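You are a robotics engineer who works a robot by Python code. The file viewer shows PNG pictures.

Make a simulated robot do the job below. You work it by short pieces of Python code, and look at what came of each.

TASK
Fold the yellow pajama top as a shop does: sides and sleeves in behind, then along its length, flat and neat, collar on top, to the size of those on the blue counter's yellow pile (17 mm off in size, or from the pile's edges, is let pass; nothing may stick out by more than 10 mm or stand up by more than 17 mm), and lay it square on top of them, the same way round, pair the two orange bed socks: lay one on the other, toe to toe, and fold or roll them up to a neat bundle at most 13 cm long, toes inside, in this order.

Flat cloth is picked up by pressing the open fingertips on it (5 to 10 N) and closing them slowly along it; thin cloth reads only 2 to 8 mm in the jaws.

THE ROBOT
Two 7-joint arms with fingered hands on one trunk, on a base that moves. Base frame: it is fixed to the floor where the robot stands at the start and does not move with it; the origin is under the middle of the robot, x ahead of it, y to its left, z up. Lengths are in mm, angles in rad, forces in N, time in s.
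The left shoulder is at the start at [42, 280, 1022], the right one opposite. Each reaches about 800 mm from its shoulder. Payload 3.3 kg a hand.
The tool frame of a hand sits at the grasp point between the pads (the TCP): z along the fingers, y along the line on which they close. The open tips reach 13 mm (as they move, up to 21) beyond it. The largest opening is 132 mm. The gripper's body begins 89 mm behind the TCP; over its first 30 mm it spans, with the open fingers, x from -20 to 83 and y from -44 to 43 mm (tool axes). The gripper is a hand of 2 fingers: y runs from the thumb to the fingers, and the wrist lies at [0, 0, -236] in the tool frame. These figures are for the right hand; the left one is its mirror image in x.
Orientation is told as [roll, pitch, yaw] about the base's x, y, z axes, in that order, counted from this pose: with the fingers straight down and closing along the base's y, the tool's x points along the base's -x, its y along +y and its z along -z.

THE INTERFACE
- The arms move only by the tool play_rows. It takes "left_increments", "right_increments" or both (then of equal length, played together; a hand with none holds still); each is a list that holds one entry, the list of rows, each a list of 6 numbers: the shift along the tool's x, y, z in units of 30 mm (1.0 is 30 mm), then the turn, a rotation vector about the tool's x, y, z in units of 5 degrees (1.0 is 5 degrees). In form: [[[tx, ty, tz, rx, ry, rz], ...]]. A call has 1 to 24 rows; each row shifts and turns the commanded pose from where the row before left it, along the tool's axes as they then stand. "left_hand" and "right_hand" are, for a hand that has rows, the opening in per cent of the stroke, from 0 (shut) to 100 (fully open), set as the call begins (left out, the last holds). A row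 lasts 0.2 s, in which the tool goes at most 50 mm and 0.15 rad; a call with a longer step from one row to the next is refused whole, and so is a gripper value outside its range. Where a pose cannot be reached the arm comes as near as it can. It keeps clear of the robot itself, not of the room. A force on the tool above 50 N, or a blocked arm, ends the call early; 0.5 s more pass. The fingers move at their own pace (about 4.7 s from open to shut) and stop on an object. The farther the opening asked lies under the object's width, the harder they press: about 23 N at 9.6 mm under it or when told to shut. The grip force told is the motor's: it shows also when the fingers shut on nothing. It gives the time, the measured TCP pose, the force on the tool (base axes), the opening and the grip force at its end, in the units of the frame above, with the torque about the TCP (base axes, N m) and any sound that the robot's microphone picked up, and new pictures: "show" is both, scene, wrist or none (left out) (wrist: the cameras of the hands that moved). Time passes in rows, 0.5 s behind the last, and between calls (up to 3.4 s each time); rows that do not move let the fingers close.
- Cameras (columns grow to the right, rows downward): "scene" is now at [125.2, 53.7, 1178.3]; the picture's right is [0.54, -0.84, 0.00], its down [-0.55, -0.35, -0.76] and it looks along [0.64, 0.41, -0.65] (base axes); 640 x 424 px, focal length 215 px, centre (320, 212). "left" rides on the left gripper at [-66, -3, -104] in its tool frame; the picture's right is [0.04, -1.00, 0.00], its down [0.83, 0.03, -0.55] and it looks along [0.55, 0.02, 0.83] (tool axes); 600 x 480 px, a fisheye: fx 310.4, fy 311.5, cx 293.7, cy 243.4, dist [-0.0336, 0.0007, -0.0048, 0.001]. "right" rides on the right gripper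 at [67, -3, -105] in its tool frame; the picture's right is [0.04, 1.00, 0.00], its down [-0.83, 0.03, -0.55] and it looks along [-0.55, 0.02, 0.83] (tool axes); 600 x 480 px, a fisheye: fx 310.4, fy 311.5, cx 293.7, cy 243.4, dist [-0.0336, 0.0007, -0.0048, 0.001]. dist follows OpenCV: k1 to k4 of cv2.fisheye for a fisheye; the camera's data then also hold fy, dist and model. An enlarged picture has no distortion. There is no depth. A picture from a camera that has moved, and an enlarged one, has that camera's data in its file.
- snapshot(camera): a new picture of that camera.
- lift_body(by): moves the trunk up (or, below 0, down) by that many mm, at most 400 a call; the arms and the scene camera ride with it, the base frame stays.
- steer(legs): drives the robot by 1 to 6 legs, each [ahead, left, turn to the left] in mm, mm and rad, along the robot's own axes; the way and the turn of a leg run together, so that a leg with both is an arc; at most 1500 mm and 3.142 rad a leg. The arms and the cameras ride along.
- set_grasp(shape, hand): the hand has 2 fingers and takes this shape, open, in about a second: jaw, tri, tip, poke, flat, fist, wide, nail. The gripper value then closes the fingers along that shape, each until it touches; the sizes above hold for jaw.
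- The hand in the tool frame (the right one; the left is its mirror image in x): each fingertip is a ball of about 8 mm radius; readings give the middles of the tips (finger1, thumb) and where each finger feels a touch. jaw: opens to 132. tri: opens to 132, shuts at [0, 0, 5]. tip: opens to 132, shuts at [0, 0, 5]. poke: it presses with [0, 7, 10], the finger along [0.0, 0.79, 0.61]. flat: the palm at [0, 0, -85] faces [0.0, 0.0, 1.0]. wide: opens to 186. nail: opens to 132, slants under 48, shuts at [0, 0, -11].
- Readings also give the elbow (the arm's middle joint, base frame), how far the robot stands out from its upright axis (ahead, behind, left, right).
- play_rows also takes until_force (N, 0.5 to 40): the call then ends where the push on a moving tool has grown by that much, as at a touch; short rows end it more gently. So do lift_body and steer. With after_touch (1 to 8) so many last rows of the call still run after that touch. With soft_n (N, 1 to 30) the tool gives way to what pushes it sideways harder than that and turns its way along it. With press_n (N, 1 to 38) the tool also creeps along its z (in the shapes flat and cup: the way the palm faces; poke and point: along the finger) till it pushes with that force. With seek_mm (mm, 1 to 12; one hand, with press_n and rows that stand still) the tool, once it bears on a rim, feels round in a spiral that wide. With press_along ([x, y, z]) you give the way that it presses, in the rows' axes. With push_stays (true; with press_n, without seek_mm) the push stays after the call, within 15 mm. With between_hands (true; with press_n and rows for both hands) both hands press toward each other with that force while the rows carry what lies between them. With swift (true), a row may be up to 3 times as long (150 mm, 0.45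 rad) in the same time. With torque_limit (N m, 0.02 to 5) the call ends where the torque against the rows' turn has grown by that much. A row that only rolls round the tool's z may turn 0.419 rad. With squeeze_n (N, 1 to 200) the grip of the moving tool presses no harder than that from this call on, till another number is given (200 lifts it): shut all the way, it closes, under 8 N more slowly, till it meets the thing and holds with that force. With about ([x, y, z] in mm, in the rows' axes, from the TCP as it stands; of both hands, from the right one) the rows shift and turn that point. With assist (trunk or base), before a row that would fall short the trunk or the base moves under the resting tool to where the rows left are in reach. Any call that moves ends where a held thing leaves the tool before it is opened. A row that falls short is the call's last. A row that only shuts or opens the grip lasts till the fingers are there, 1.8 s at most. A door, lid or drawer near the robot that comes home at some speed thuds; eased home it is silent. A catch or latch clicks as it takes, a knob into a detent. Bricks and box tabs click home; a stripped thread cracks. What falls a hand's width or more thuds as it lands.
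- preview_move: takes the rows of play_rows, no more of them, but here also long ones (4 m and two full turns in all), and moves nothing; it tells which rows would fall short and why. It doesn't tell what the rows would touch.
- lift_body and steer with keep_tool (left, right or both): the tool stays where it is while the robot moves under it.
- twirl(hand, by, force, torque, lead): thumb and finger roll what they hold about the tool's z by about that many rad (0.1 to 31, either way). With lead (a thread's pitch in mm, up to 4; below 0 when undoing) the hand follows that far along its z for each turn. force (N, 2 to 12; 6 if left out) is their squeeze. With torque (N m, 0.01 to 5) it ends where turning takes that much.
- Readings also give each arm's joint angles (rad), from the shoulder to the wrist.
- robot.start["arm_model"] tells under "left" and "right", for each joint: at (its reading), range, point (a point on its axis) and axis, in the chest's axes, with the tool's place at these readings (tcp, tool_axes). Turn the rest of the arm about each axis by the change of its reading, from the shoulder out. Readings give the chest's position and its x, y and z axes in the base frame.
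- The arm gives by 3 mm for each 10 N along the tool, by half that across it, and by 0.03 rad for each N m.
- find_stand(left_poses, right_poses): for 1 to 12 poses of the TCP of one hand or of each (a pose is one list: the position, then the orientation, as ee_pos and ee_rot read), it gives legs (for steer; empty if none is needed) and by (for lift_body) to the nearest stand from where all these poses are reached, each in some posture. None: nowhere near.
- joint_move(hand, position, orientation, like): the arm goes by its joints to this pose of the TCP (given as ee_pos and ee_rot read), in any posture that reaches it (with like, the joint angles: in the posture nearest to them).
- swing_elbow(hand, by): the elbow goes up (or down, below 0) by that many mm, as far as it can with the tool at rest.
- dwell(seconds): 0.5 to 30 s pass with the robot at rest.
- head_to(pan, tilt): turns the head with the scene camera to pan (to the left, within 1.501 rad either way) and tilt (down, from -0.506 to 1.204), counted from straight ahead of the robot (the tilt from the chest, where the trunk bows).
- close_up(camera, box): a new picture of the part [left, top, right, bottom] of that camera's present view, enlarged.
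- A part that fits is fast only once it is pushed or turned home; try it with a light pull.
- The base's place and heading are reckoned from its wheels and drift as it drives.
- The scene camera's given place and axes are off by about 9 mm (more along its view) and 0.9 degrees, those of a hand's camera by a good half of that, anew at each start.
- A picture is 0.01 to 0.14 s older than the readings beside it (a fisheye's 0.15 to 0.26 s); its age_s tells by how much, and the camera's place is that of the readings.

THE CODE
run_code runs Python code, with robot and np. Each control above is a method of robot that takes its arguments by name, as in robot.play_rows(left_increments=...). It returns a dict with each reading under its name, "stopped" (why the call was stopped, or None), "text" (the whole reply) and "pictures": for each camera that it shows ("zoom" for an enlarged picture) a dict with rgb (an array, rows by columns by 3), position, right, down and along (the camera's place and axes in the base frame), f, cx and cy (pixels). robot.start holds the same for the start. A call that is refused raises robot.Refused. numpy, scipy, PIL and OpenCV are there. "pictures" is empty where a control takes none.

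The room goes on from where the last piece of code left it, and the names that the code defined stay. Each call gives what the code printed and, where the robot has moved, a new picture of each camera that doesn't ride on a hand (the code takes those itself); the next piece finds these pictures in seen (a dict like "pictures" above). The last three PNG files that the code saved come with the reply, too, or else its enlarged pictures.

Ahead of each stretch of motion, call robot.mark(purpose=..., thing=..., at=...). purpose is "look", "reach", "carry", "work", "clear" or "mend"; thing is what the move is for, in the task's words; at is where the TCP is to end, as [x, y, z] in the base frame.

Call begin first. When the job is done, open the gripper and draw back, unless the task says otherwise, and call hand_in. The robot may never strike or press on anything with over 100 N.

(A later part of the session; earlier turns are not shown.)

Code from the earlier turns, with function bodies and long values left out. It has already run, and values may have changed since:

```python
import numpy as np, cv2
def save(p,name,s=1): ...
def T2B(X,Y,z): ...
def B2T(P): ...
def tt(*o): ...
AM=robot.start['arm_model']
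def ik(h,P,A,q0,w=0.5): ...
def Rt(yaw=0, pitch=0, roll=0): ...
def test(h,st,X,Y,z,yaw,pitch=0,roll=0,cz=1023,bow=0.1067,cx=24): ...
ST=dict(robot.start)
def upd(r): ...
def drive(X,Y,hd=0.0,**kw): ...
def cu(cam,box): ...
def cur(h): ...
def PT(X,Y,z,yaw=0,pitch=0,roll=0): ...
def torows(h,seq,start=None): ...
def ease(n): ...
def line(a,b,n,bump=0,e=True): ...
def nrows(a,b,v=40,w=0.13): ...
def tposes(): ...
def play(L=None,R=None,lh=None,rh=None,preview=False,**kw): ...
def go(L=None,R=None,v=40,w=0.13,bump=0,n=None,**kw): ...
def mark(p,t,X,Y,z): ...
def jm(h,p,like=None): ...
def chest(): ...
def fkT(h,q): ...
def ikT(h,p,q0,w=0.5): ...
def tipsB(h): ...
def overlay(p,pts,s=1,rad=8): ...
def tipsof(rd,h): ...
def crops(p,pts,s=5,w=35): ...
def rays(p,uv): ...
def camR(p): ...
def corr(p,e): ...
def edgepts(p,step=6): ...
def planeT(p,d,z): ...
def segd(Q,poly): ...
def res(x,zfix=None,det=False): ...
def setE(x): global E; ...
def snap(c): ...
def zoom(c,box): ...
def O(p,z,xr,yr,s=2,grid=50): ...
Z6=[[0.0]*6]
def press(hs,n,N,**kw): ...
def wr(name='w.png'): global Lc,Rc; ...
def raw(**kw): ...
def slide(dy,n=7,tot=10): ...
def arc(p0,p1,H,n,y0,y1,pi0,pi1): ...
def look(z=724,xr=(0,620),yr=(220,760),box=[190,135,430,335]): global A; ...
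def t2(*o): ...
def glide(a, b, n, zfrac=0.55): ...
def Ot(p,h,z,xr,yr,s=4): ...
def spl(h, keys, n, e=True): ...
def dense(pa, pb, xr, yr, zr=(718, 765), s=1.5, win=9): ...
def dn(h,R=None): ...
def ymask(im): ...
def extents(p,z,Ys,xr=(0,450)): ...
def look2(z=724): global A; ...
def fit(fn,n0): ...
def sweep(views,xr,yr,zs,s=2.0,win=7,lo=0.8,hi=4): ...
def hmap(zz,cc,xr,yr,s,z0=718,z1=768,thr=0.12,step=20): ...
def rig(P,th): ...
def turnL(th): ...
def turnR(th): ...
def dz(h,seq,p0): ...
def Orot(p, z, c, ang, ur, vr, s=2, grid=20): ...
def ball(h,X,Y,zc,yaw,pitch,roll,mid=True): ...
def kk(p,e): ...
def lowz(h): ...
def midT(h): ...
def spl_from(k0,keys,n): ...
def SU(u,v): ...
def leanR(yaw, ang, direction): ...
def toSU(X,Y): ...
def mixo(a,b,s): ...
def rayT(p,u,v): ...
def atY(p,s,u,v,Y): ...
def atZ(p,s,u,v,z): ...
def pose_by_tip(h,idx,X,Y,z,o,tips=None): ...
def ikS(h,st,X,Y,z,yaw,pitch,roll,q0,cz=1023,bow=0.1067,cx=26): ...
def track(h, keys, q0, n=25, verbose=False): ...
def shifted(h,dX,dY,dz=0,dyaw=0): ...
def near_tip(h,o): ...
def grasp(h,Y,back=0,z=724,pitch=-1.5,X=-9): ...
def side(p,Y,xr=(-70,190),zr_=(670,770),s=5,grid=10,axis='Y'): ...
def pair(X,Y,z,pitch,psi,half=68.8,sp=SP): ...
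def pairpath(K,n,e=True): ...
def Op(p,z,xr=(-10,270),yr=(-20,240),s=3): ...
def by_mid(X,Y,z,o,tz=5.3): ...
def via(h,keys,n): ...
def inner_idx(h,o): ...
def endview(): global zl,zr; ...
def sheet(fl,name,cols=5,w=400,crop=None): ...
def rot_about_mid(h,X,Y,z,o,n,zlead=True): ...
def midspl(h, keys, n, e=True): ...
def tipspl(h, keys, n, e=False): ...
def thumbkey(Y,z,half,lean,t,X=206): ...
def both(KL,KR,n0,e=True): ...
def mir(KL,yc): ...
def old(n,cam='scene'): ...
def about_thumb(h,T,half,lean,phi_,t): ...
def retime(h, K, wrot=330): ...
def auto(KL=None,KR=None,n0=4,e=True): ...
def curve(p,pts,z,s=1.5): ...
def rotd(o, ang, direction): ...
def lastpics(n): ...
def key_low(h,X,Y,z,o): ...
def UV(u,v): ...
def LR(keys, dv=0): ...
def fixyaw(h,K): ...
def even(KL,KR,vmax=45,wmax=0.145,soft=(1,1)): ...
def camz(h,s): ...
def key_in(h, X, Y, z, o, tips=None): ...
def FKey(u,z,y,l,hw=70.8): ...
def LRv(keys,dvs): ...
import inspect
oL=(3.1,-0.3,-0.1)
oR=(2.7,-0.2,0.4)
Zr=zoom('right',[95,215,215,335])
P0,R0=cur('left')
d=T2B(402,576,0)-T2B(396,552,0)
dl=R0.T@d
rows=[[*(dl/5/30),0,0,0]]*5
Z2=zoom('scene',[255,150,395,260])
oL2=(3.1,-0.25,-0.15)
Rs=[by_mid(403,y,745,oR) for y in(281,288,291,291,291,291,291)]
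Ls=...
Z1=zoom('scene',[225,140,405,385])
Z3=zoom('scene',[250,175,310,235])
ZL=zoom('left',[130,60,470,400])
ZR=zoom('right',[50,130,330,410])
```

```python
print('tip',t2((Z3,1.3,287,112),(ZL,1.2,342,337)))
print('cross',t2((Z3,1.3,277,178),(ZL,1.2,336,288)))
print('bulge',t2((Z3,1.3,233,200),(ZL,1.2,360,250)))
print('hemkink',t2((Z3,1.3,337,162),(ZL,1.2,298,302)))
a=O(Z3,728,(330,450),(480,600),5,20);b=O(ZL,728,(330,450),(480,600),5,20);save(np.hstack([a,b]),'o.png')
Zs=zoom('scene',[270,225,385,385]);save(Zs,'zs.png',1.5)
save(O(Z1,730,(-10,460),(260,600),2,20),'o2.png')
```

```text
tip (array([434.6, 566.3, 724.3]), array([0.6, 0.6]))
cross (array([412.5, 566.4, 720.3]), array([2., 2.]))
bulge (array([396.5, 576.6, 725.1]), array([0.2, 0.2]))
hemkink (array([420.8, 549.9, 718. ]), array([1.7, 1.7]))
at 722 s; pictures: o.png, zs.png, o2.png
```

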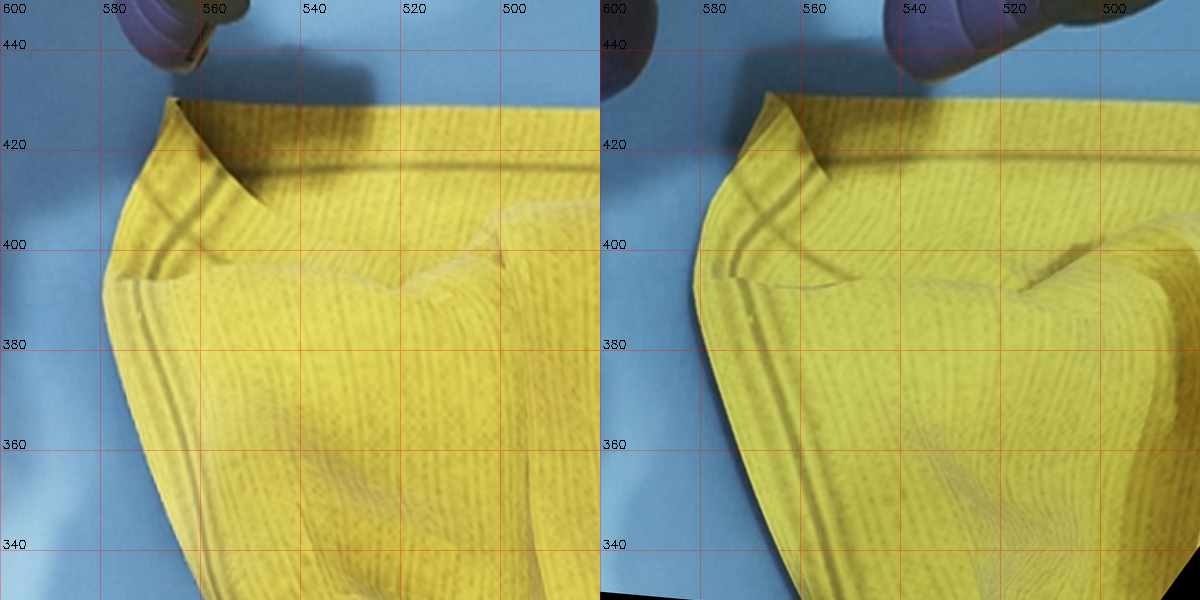

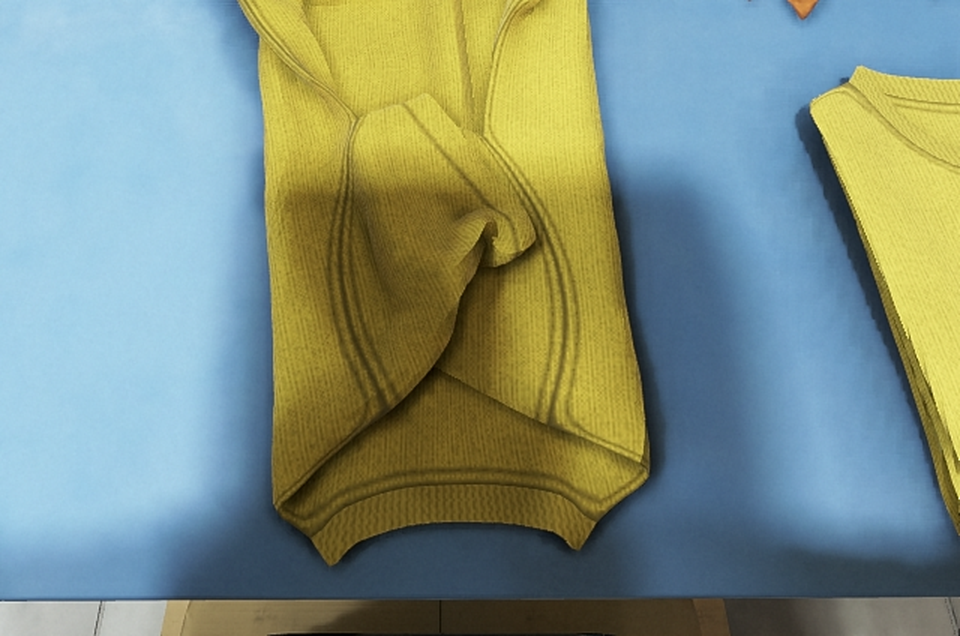

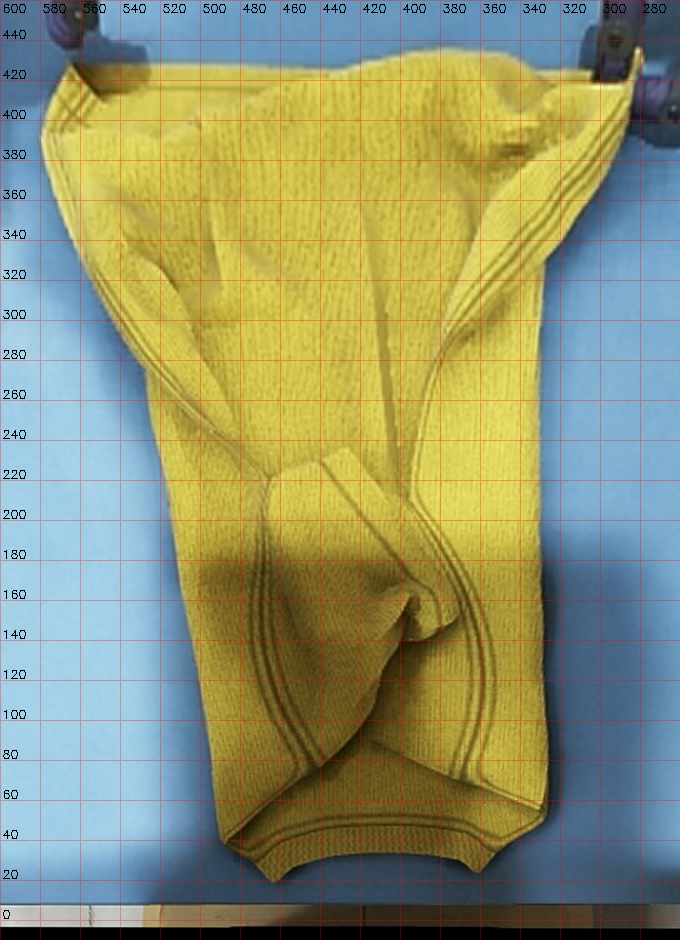

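```python
oL3=(3.1,-0.25,-0.03)
mark('mend','yellow pajama top, left hem corner',397,562,736)
Ls,_=even([(399,575,755,*mixo(oL2,oL3,0.8)),(397,575.5,733,*oL3)],None,vmax=18)
r=play(Ls,None)
r=press(['left'],3,5)
ZL0=zoom('left',[170,130,430,380])
r=raw(left_increments=slide(14,5,9),left_hand=0,press_n=5)
ZL=zoom('left',[170,130,430,380]);save(np.hstack([ZL0['rgb'],ZL['rgb']]),'w.png',1.2)
Z2=zoom('scene',[255,150,395,260]);save(Z2,'z2.png',1.5)
```

```text
left T [395.4 575.7 738.4] yaw,roll,pitch [ 3.098 -0.03  -0.25 ] F [0.3, 0.2, -0.2] open 28.5 grip 0.0 tips [[-0.1, 22.1, 4.8], [-0.1, -22.3, 4.7]] q [1.861, 0.216, -1.871, 1.299, -1.223, 0.033, 1.054]
right T [401.9 288.6 749.6] yaw,roll,pitch [ 2.705  0.401 -0.195] F [-0.5, -0.4, 0.4] open 0.0 grip 10.2 tips [[-0.4, 8.3, 6.5], [-0.1, -8.7, 5.9]] q [1.95, 0.368, -2.122, 1.353, -0.707, 0.377, -1.597]
t 723.2 stopped None base [-1.42409e+02  4.23405e+02  3.31000e-01] chest [-114.  422. 1026.]
["left joints allow a turn about the tool's z of: [4.363, -2.094]"]
left T [396.1 575.3 735.3] yaw,roll,pitch [ 3.098 -0.03  -0.25 ] F [-0.8, 0.7, 6.0] open 28.8 grip 0.1 tips [[0.3, 20.9, 5.2], [-0.3, -23.5, 3.9]] q [1.852, 0.213, -1.874, 1.288, -1.216, 0.03, 1.049]
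right T [401.7 288.5 749.8] yaw,roll,pitch [ 2.705  0.401 -0.195] F [-0.6, -0.5, 0.4] open 0.0 grip 10.6 tips [[-0.4, 8.3, 6.5], [-0.1, -8.7, 5.9]] q [1.948, 0.367, -2.122, 1.349, -0.707, 0.379, -1.599]
t 724.2 stopped None base [-1.42409e+02  4.23405e+02  3.31000e-01] chest [-115.  422. 1026.]
["left joints allow a turn about the tool's z of: [4.363, -2.094]"]
left T [395.5 561.2 735.4] yaw,roll,pitch [ 3.096 -0.031 -0.25 ] F [0.5, 0.8, 3.7] open 0.0 grip 22.9 tips [[-0.2, 6.1, 5.2], [0.8, -4.2, 3.6]] q [1.848, 0.173, -1.868, 1.262, -1.223, 0.031, 1.063]
right T [402.  288.4 749.7] yaw,roll,pitch [ 2.703  0.4   -0.196] F [-0.5, -0.4, 0.4] open 0.0 grip 10.3 tips [[-0.4, 8.3, 6.5], [-0.1, -8.7, 5.9]] q [1.948, 0.368, -2.122, 1.351, -0.707, 0.377, -1.599]
t 726.5 stopped None base [-1.42409e+02  4.23405e+02  3.31000e-01] chest [-114.  422. 1026.]
[]
at 727 s; pictures: scene, w.png, z2.png
```

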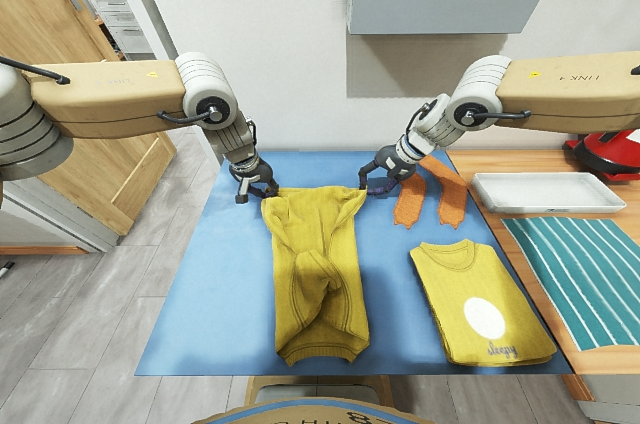

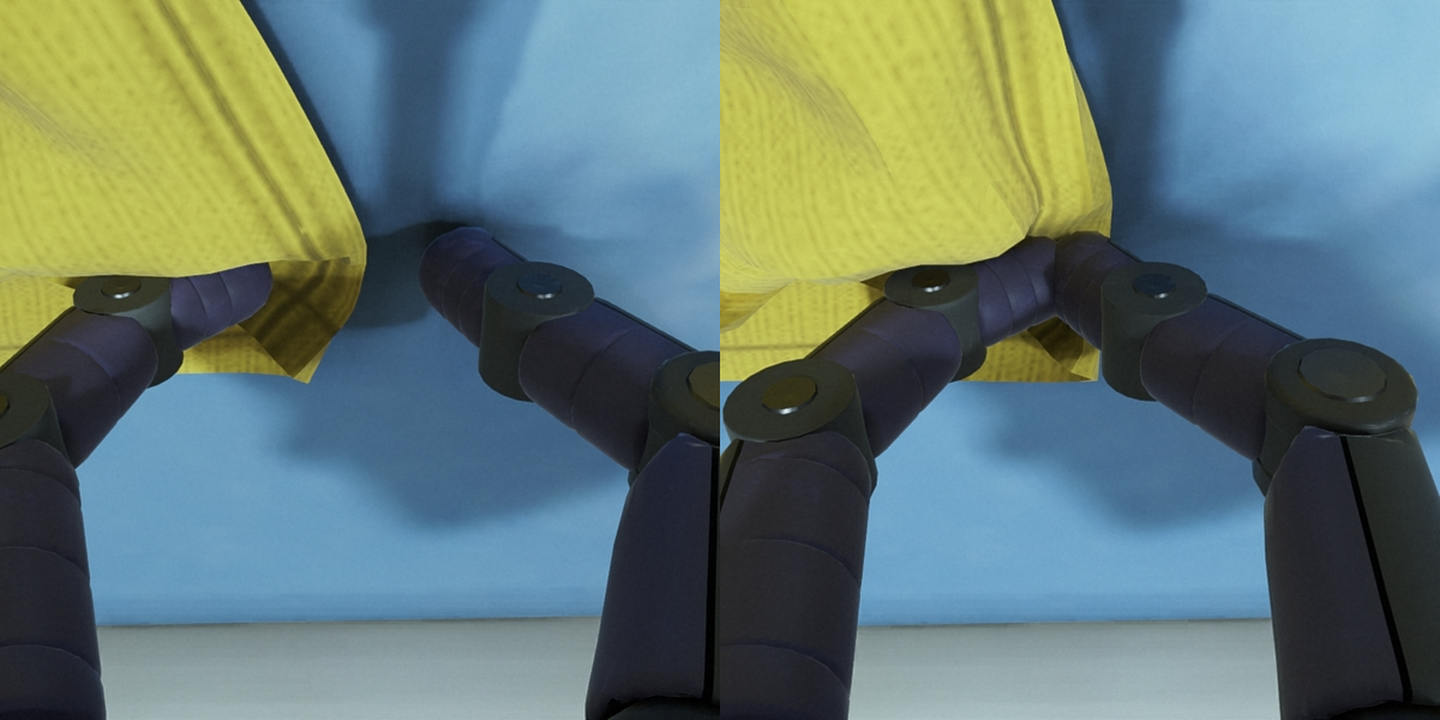

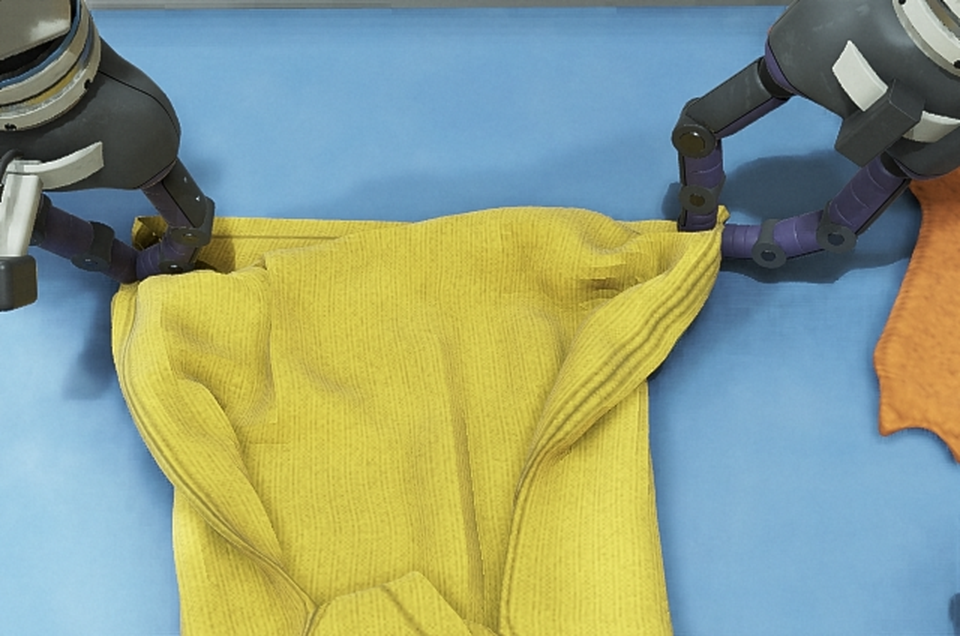

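```python
Ls=[by_mid(397,561,738,oL3),by_mid(395,562,750,oL3),by_mid(390,564,760,oL3),by_mid(386,565,762,oL3)]
r=play(Ls[:2],None)
r=play(Ls[2:],None,lh=21)
Z3=zoom('scene',[250,180,300,230]);save(Z3,'z3.png',1.3)
ZL=zoom('left',[190,130,400,340]);ZR=zoom('right',[90,190,230,330]);save(np.hstack([ZL['rgb'],ZR['rgb']]),'w.png',1.2)
a=O(Z3,728,(330,450),(480,600),5,20);b=O(ZL,728,(330,450),(480,600),5,20);save(np.hstack([a,b]),'o.png')
```

```text
left T [393.7 563.  754.3] yaw,roll,pitch [ 3.104 -0.028 -0.249] F [0.4, -0.3, -0.4] open 0.0 grip 18.9 tips [[0.4, 6.7, 6.3], [0.1, -3.9, 4.9]] q [1.909, 0.175, -1.892, 1.292, -1.227, 0.082, 1.098]
right T [401.9 288.4 749.3] yaw,roll,pitch [ 2.705  0.401 -0.195] F [-0.6, -0.3, 0.4] open 0.0 grip 10.0 tips [[-0.4, 8.3, 6.5], [-0.1, -8.7, 5.9]] q [1.948, 0.368, -2.122, 1.351, -0.707, 0.377, -1.599]
t 727.5 stopped None base [-1.42409e+02  4.23405e+02  3.31000e-01] chest [-114.  422. 1026.]
["left joints allow a turn about the tool's z of: [4.363, -1.92]"]
left T [385.4 565.1 767.3] yaw,roll,pitch [ 3.098 -0.03  -0.249] F [0.3, 0.3, -0.1] open 28.8 grip 0.1 tips [[0.1, 22.7, 5.8], [-0.3, -23.2, 5.2]] q [1.963, 0.197, -1.922, 1.37, -1.213, 0.113, 1.145]
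right T [402.  288.4 749.5] yaw,roll,pitch [ 2.705  0.401 -0.195] F [-0.8, -0.4, 0.4] open 0.0 grip 9.9 tips [[-0.4, 8.3, 6.5], [-0.1, -8.7, 5.9]] q [1.948, 0.368, -2.122, 1.351, -0.707, 0.377, -1.599]
t 728.4 stopped None base [-1.42409e+02  4.23405e+02  3.31000e-01] chest [-114.  422. 1026.]
["left joints allow a turn about the tool's z of: [4.363, -1.92]"]
at 728 s; pictures: scene, z3.png, w.png, o.png
```

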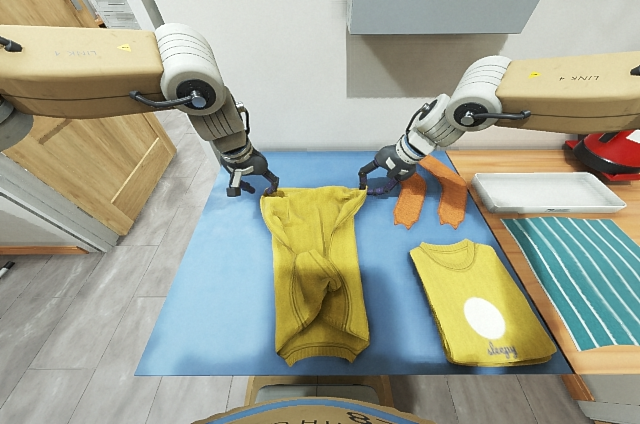

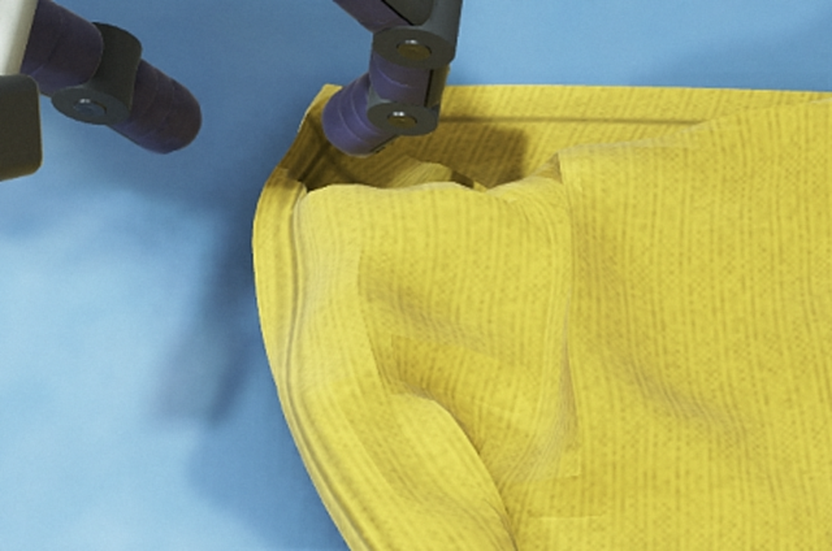

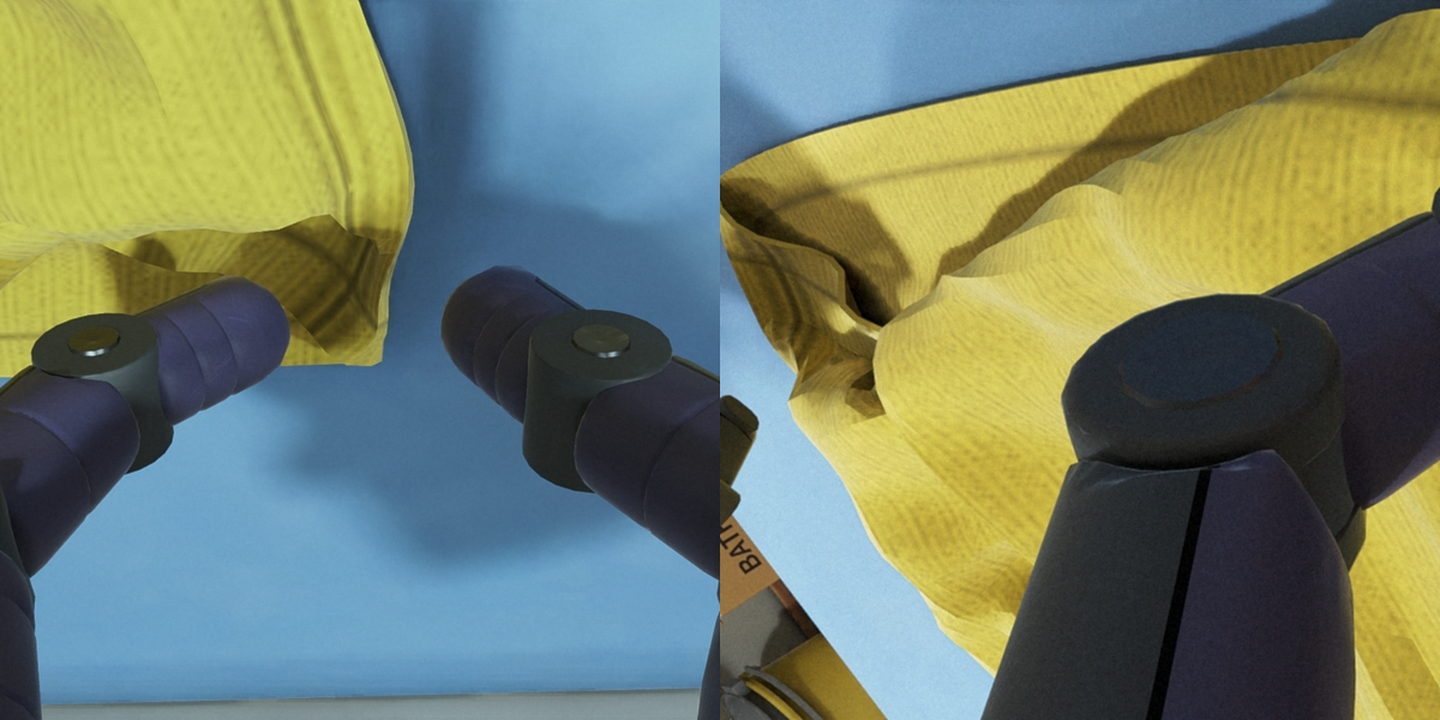

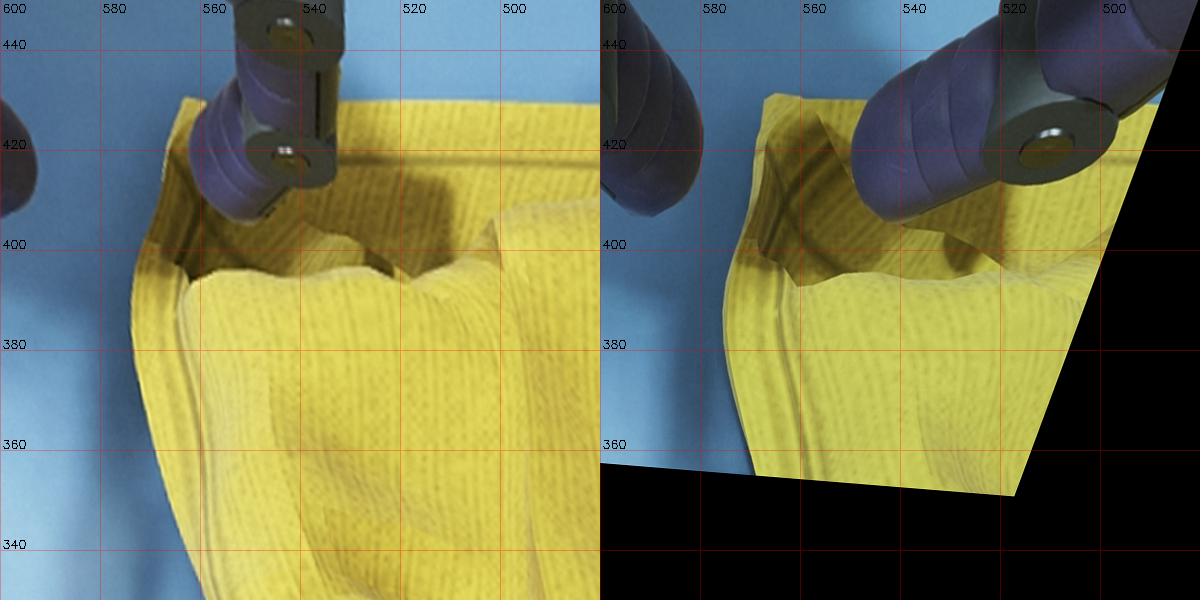

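```python
oP=leanR(4.5,0.8,1.36);print(oP)
KL=[(388,566,772,*mixo(oL3,oP,0.5)),(389,566,755,*mixo(oL3,oP,0.92)),(389,562,734,*oP)]
Ls,_=even(KL,None,vmax=20)
print(len(Ls));r=play(Ls,None,preview=True)
```

```text
(4.412816978285173, 0.21219687084650474, -0.7774679929225)
14
every row is in reach
left fingertips at the last pose, as now bent (base frame): [[617.0, 690.0, 734.0], [572.0, 684.0, 734.0]]
at 728 s; pictures: scene
```

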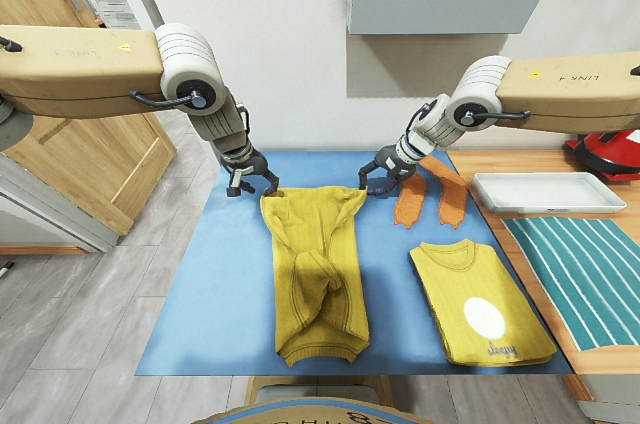

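```python
q0=ST['left_joint angles']
base=[(-142,423,385,565,767,*oL3),(-142,423,389,565,738,*oP),(-142,423,350,570,805,4.6,0.0,-0.6),(-142,423,375,520,800,4.7,-0.2,-0.1)]
for by,fin in[(423,(395,452,752,4.7,-0.4,0.1)),(330,(395,452,752,4.7,-0.3,0.5)),(290,(395,452,752,4.7,-0.25,0.65)),(250,(395,452,752,4.7,-0.2,0.8))]:
    out=track('left',base+[(-142,by,375,520,800,4.7,-0.2,-0.1),(-142,by,*fin)],q0)
    print(by,out[1:],[(list(q),e) for q,e in out[0]][-1])
print([(list(q),e) for q,e in out[0]]);print(AM['left']['range'])
```

```text
423 (np.float64(0.0), np.float64(0.02), np.float64(0.17)) ([np.float64(1.81), np.float64(-0.3), np.float64(-1.82), np.float64(0.83), np.float64(-1.37), np.float64(-0.12), np.float64(2.72)], np.float64(0.0))
330 (np.float64(25.7), np.float64(0.02), np.float64(0.17)) ([np.float64(1.89), np.float64(-0.38), np.float64(-2.25), np.float64(0.82), np.float64(-1.45), np.float64(0.2), np.float64(2.76)], np.float64(25.7))
290 (np.float64(37.8), np.float64(0.02), np.float64(0.17)) ([np.float64(1.9), np.float64(-0.38), np.float64(-2.4), np.float64(0.86), np.float64(-1.45), np.float64(0.28), np.float64(2.76)], np.float64(37.8))
250 (np.float64(49.5), np.float64(0.02), np.float64(0.17)) ([np.float64(1.89), np.float64(-0.38), np.float64(-2.55), np.float64(0.9), np.float64(-1.45), np.float64(0.34), np.float64(2.74)], np.float64(49.5))
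[([np.float64(1.63), np.float64(0.14), np.float64(-2.17), np.float64(0.39), np.float64(-0.88), np.float64(1.32), np.float64(2.04)], np.float64(0.0)), ([np.float64(1.62), np.float64(0.52), np.float64(-1.24), np.float64(1.21), np.float64(-1.45), np.float64(0.31), np.float64(2.19)], np.float64(0.0)), ([np.float64(1.88), np.float64(0.11), np.float64(-1.61), np.float64(1.16), np.float64(-1.45), np.float64(0.07), np.float64(2.61)], np.float64(0.0)), ([np.float64(1.89), np.float64(0.59), np.float64(-1.64), np.float64(1.39), np.float64(-1.44), np.float64(0.1), np.float64(2.36)], np.float64(0.0)), ([np.float64(1.89), np.float64(-0.38), np.float64(-2.55), np.float64(0.9), np.float64(-1.45), np.float64(0.34), np.float64(2.74)], np.float64(49.5))]
[[-1.15192, 2.96706], [-0.40143, 2.56563], [-2.56563, 2.56563], [0.03491, 2.51327], [-1.46608, 1.46608], [-2.00713, 2.00713], [-3.00197, 3.00197]]
at 728 s; pictures: none, as the robot has not moved
```

```python
def pr(out): print(out[1:],[(q.tolist(),float(e)) for q,e in out[0]][-1])
oP=leanR(1.36,0.62,1.36);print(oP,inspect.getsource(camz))
base=[(-142,423,385,565,767,*oL3),(-142,423,389,565,738,*oP),(-142,423,350,570,805,1.45,0.0,-0.5),(-142,423,375,520,800,1.57,-0.2,-0.1)]
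out=track('left',base,q0);print(out[1:],[(q.tolist(),float(e)) for q,e in out[0]])
for by,fin in[(423,(395,452,752,1.57,-0.4,0.1)),(330,(395,452,752,1.57,-0.3,0.5)),(290,(395,452,752,1.57,-0.25,0.65)),(250,(395,452,752,1.57,-0.2,0.8)),(200,(395,452,752,1.57,-0.1,0.9)),(150,(395,452,752,1.57,-0.0,1.0))]:
    out=track('left',base+[(-142,by,375,520,800,1.57,-0.2,-0.1),(-142,by,*fin)],q0)
    print(by);pr(out)
```

```text
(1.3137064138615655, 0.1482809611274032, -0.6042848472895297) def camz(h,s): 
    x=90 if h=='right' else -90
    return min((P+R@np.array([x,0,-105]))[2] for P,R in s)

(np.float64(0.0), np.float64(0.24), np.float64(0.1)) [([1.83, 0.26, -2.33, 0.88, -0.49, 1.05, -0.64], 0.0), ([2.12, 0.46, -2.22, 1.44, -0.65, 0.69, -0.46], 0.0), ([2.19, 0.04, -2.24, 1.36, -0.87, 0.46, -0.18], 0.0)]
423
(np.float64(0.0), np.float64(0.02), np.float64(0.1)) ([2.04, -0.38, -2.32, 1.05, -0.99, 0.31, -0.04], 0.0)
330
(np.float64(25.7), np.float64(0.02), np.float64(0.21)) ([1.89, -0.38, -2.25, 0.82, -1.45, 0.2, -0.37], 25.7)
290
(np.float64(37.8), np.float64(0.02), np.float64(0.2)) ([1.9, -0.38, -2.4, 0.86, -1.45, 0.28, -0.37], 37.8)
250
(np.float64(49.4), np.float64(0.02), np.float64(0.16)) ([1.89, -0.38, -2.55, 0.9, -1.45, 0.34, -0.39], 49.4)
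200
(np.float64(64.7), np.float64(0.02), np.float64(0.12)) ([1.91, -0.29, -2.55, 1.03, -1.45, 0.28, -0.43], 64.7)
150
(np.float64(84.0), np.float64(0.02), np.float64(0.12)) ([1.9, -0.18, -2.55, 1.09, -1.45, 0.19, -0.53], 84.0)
at 728 s; pictures: none, as the robot has not moved
```

```python
oP=leanR(2.76,0.2,2.76);print(oP)
mark('mend','yellow pajama top, left hem corner',390,535,736)
Ls,_=even([(393,549,752,*mixo(oL3,oP,0.85)),(394,546,734,*oP)],None,vmax=15)
r=play(Ls,None,lh=19.5)
r=press(['left'],3,6)
print([B2T(t).round(1) for t in tipsB('left')])
ZL0=zoom('left',[170,130,430,380]);Z3=zoom('scene',[250,180,300,230])
save(np.hstack([ZL0['rgb'],cv2.resize(Z3['rgb'],(905,600))]),'w.png')
```

```text
(2.766908244996765, -0.18595614818779915, -0.07405192901179292)
left T [392.5 545.9 739.3] yaw,roll,pitch [ 2.77  -0.072 -0.183] F [0.4, 0.2, 0.6] open 27.6 grip 0.0 tips [[0.6, 21.3, 4.7], [-0.4, -20.7, 3.4]] q [1.913, 0.112, -2.002, 1.199, -1.122, 0.229, 0.761]
right T [402.  288.4 749.7] yaw,roll,pitch [ 2.705  0.401 -0.195] F [-0.6, -0.5, 0.5] open 0.0 grip 10.4 tips [[-0.4, 8.3, 6.5], [-0.1, -8.7, 5.9]] q [1.948, 0.368, -2.122, 1.351, -0.707, 0.377, -1.597]
t 729.9 stopped None base [-1.42409e+02  4.23405e+02  3.31000e-01] chest [-114.  422. 1026.]
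["left joints allow a turn about the tool's z of: [4.014, -2.443]"]
left T [393.9 545.8 734.7] yaw,roll,pitch [ 2.77  -0.073 -0.185] F [0.3, 0.1, 2.5] open 24.3 grip 3.4 tips [[-0.1, 16.3, 3.5], [0.2, -17.3, 3.9]] q [1.902, 0.106, -2.005, 1.185, -1.115, 0.225, 0.754]
right T [402.  288.4 749.4] yaw,roll,pitch [ 2.705  0.401 -0.195] F [-0.8, -0.2, 0.1] open 0.0 grip 10.6 tips [[-0.4, 8.3, 6.5], [-0.1, -8.7, 5.9]] q [1.948, 0.367, -2.124, 1.349, -0.707, 0.379, -1.599]
t 731.0 stopped None base [-1.42409e+02  4.23405e+02  3.31000e-01] chest [-114.  422. 1026.]
["left joints allow a turn about the tool's z of: [4.014, -2.443]"]
[array([388.5, 530.5, 731.2]), array([401.2, 561.6, 730.9])]
at 731 s; pictures: scene, w.png
```

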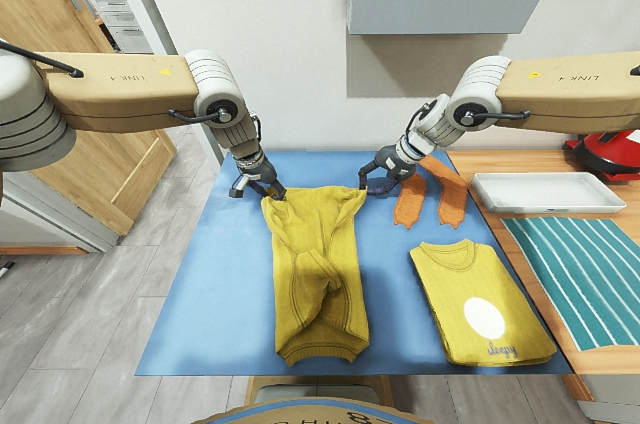

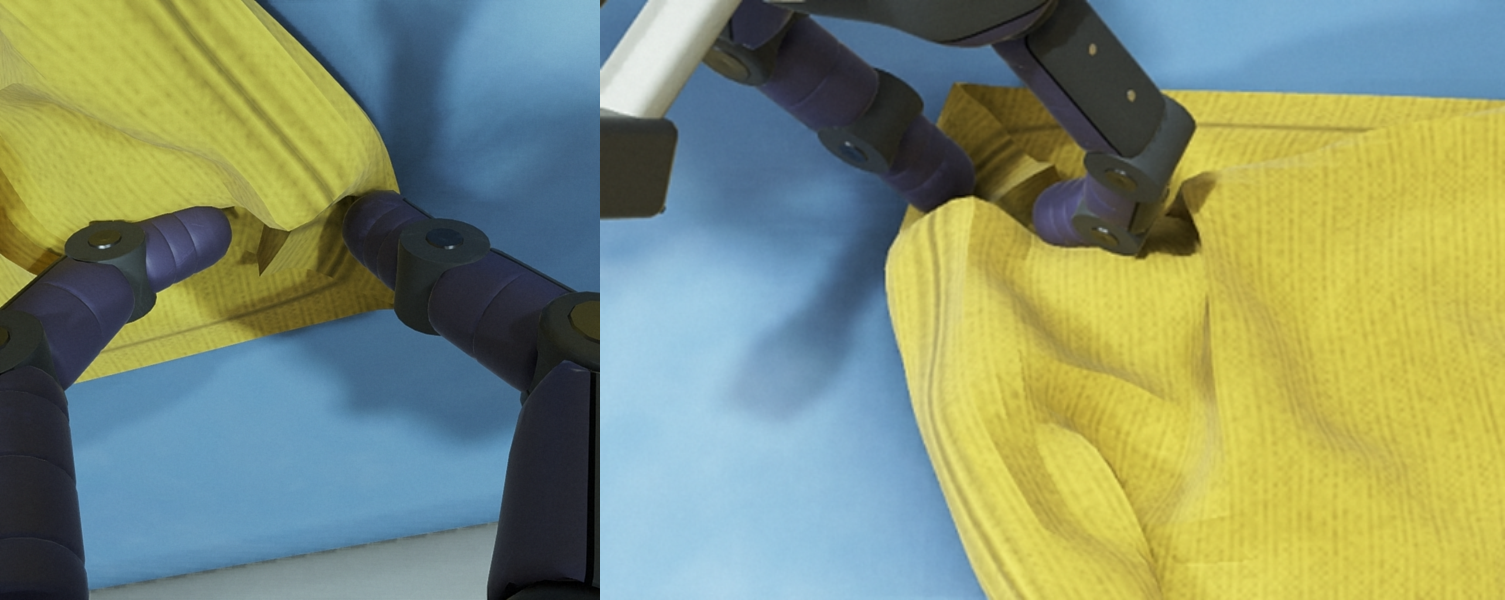

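```python
r=raw(left_increments=slide(7,4,8),left_hand=0,press_n=6)
ZL0=zoom('left',[170,130,430,380]);Z3=zoom('scene',[250,180,300,230])
save(np.hstack([ZL0['rgb'],cv2.resize(Z3['rgb'],(905,600))]),'w.png')
```

```text
left T [392.1 539.1 732.5] yaw,roll,pitch [ 2.772 -0.07  -0.189] F [0.2, 1.4, 5.8] open 13.8 grip 22.5 tips [[-0.5, 7.6, 1.5], [0.4, -9.4, 1.3]] q [1.895, 0.089, -2.002, 1.182, -1.117, 0.216, 0.768]
right T [401.9 288.4 749.5] yaw,roll,pitch [ 2.705  0.401 -0.195] F [-0.8, -0.4, 0.6] open 0.0 grip 10.3 tips [[-0.4, 8.3, 6.5], [-0.1, -8.7, 5.9]] q [1.948, 0.367, -2.124, 1.349, -0.707, 0.379, -1.599]
t 733.0 stopped None base [-1.42409e+02  4.23405e+02  3.31000e-01] chest [-115.  422. 1026.]
[]
at 733 s; pictures: scene, w.png
```

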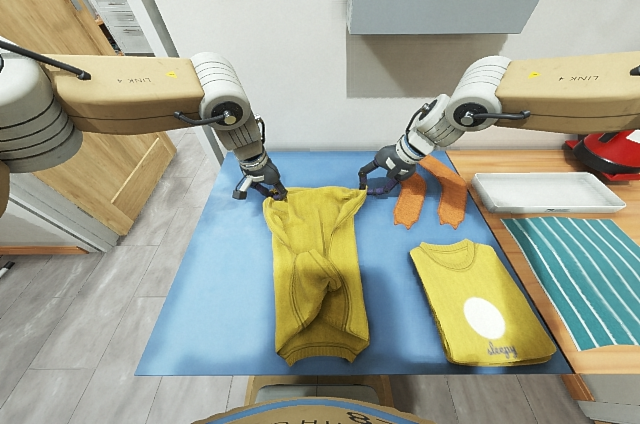

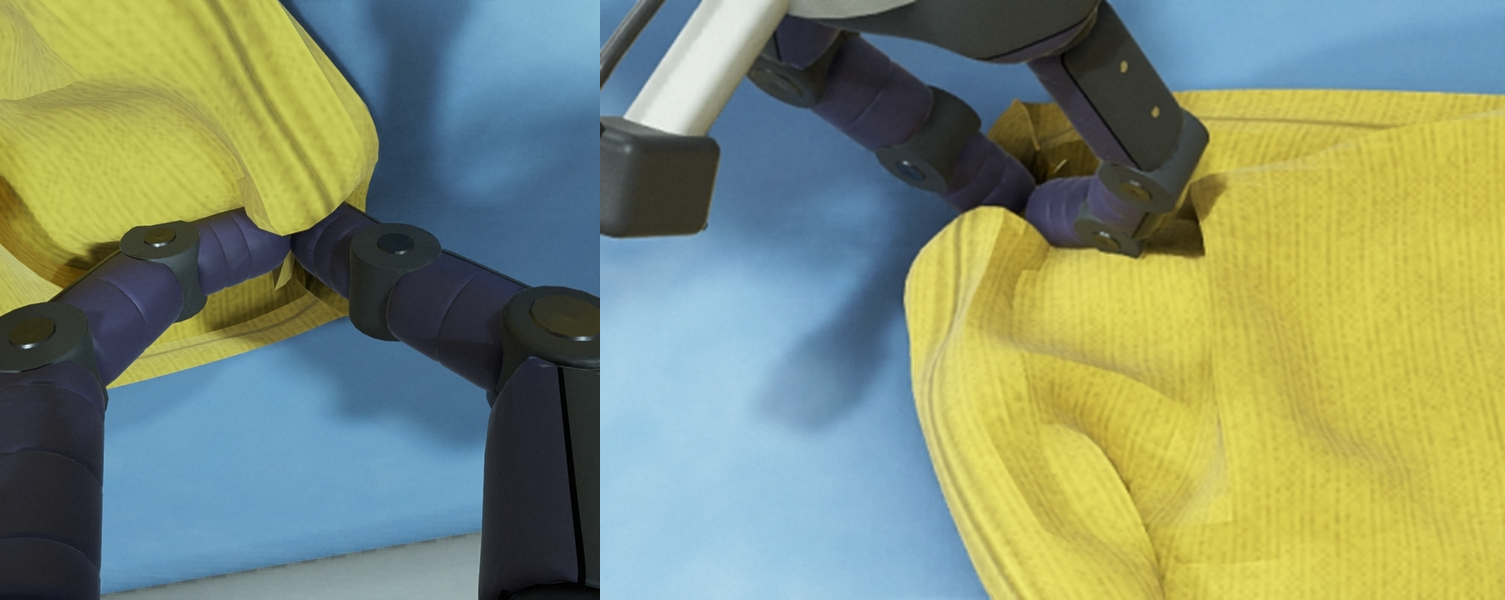

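```python
oLs=(3.0,-0.2,-0.35);oRs=(2.85,-0.2,0.45)
mark('mend','yellow pajama top, hem',382,558,802)
KL=[(392,541,748,*mixo(oP,oLs,0.15)),(388,550,775,*mixo(oP,oLs,0.6)),(382,557,800,*oLs)]
KR=[(401,290,754,*mixo(oR,oRs,0.15)),(394,285,777,*mixo(oR,oRs,0.6)),(385,283,800,*oRs)]
Ls,Rs=even(KL,KR,vmax=12)
r=play(Ls,Rs)
Z1=zoom('scene',[225,125,405,385]);save(Z1,'z1.png',1.5)
Z2=zoom('scene',[245,130,395,260]);save(Z2,'z2.png',1.5)
wr()
```

```text
left T [380.2 558.5 802.3] yaw,roll,pitch [ 2.995 -0.356 -0.194] F [-0.1, 0.0, 0.0] open 11.7 grip 23.3 tips [[0.5, 7.4, 2.6], [-0.7, -9.1, 2.1]] q [1.939, 0.449, -1.784, 1.447, -1.087, 0.267, 0.909]
right T [384.4 280.8 805.3] yaw,roll,pitch [ 2.844  0.451 -0.201] F [-0.9, -0.3, 0.2] open 0.0 grip 10.3 tips [[-0.4, 8.3, 6.5], [-0.1, -8.7, 5.9]] q [2.08, 0.475, -2.101, 1.499, -0.726, 0.422, -1.693]
t 735.0 stopped None base [-1.42409e+02  4.23405e+02  3.31000e-01] chest [-114.  423. 1026.]
["left joints allow a turn about the tool's z of: [4.189, -2.269]", "right joints allow a turn about the tool's z of: [5.061, -1.571]"]
at 735 s; pictures: scene, z1.png, z2.png, w.png
```

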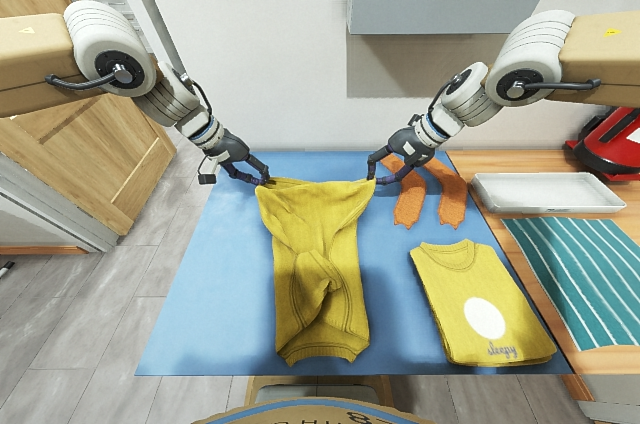

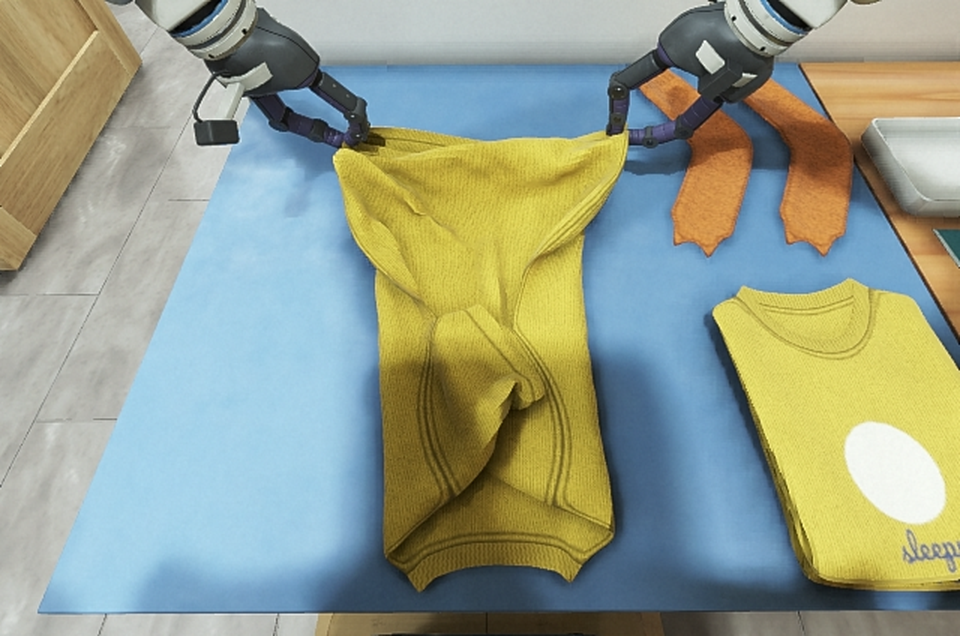

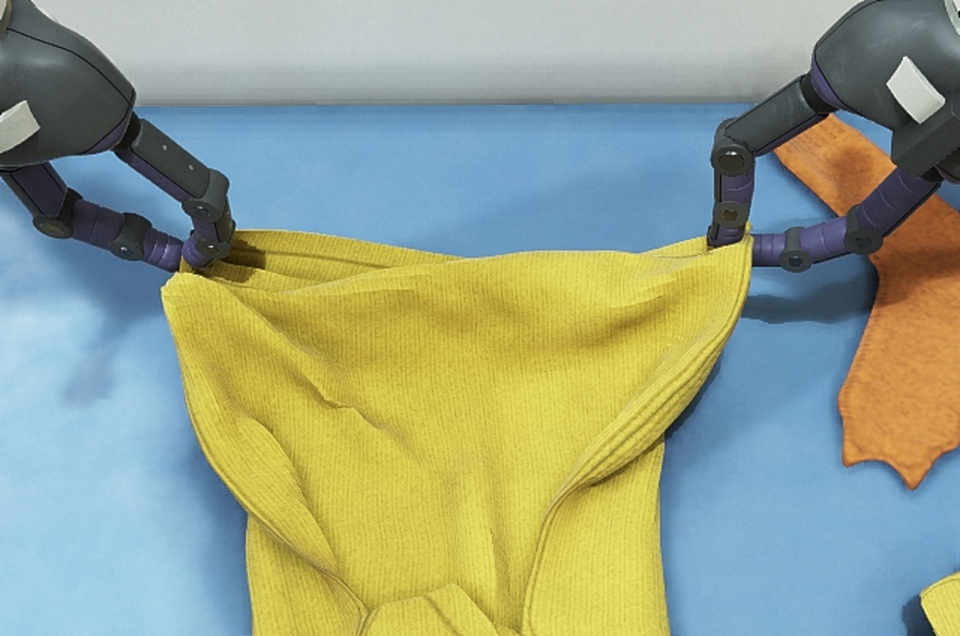

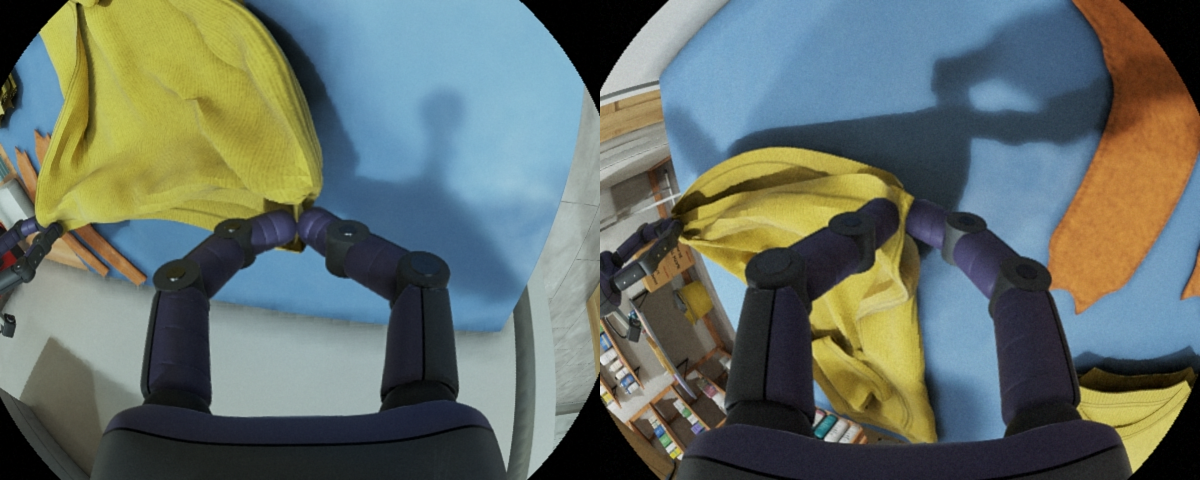

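```python
ZR=zoom('right',[60,110,320,300]);save(ZR,'zr.png',1.7)
ZL=zoom('left',[30,120,340,270]);save(ZL,'zl.png',1.7)
```

```text
at 735 s; pictures: zr.png, zl.png
```

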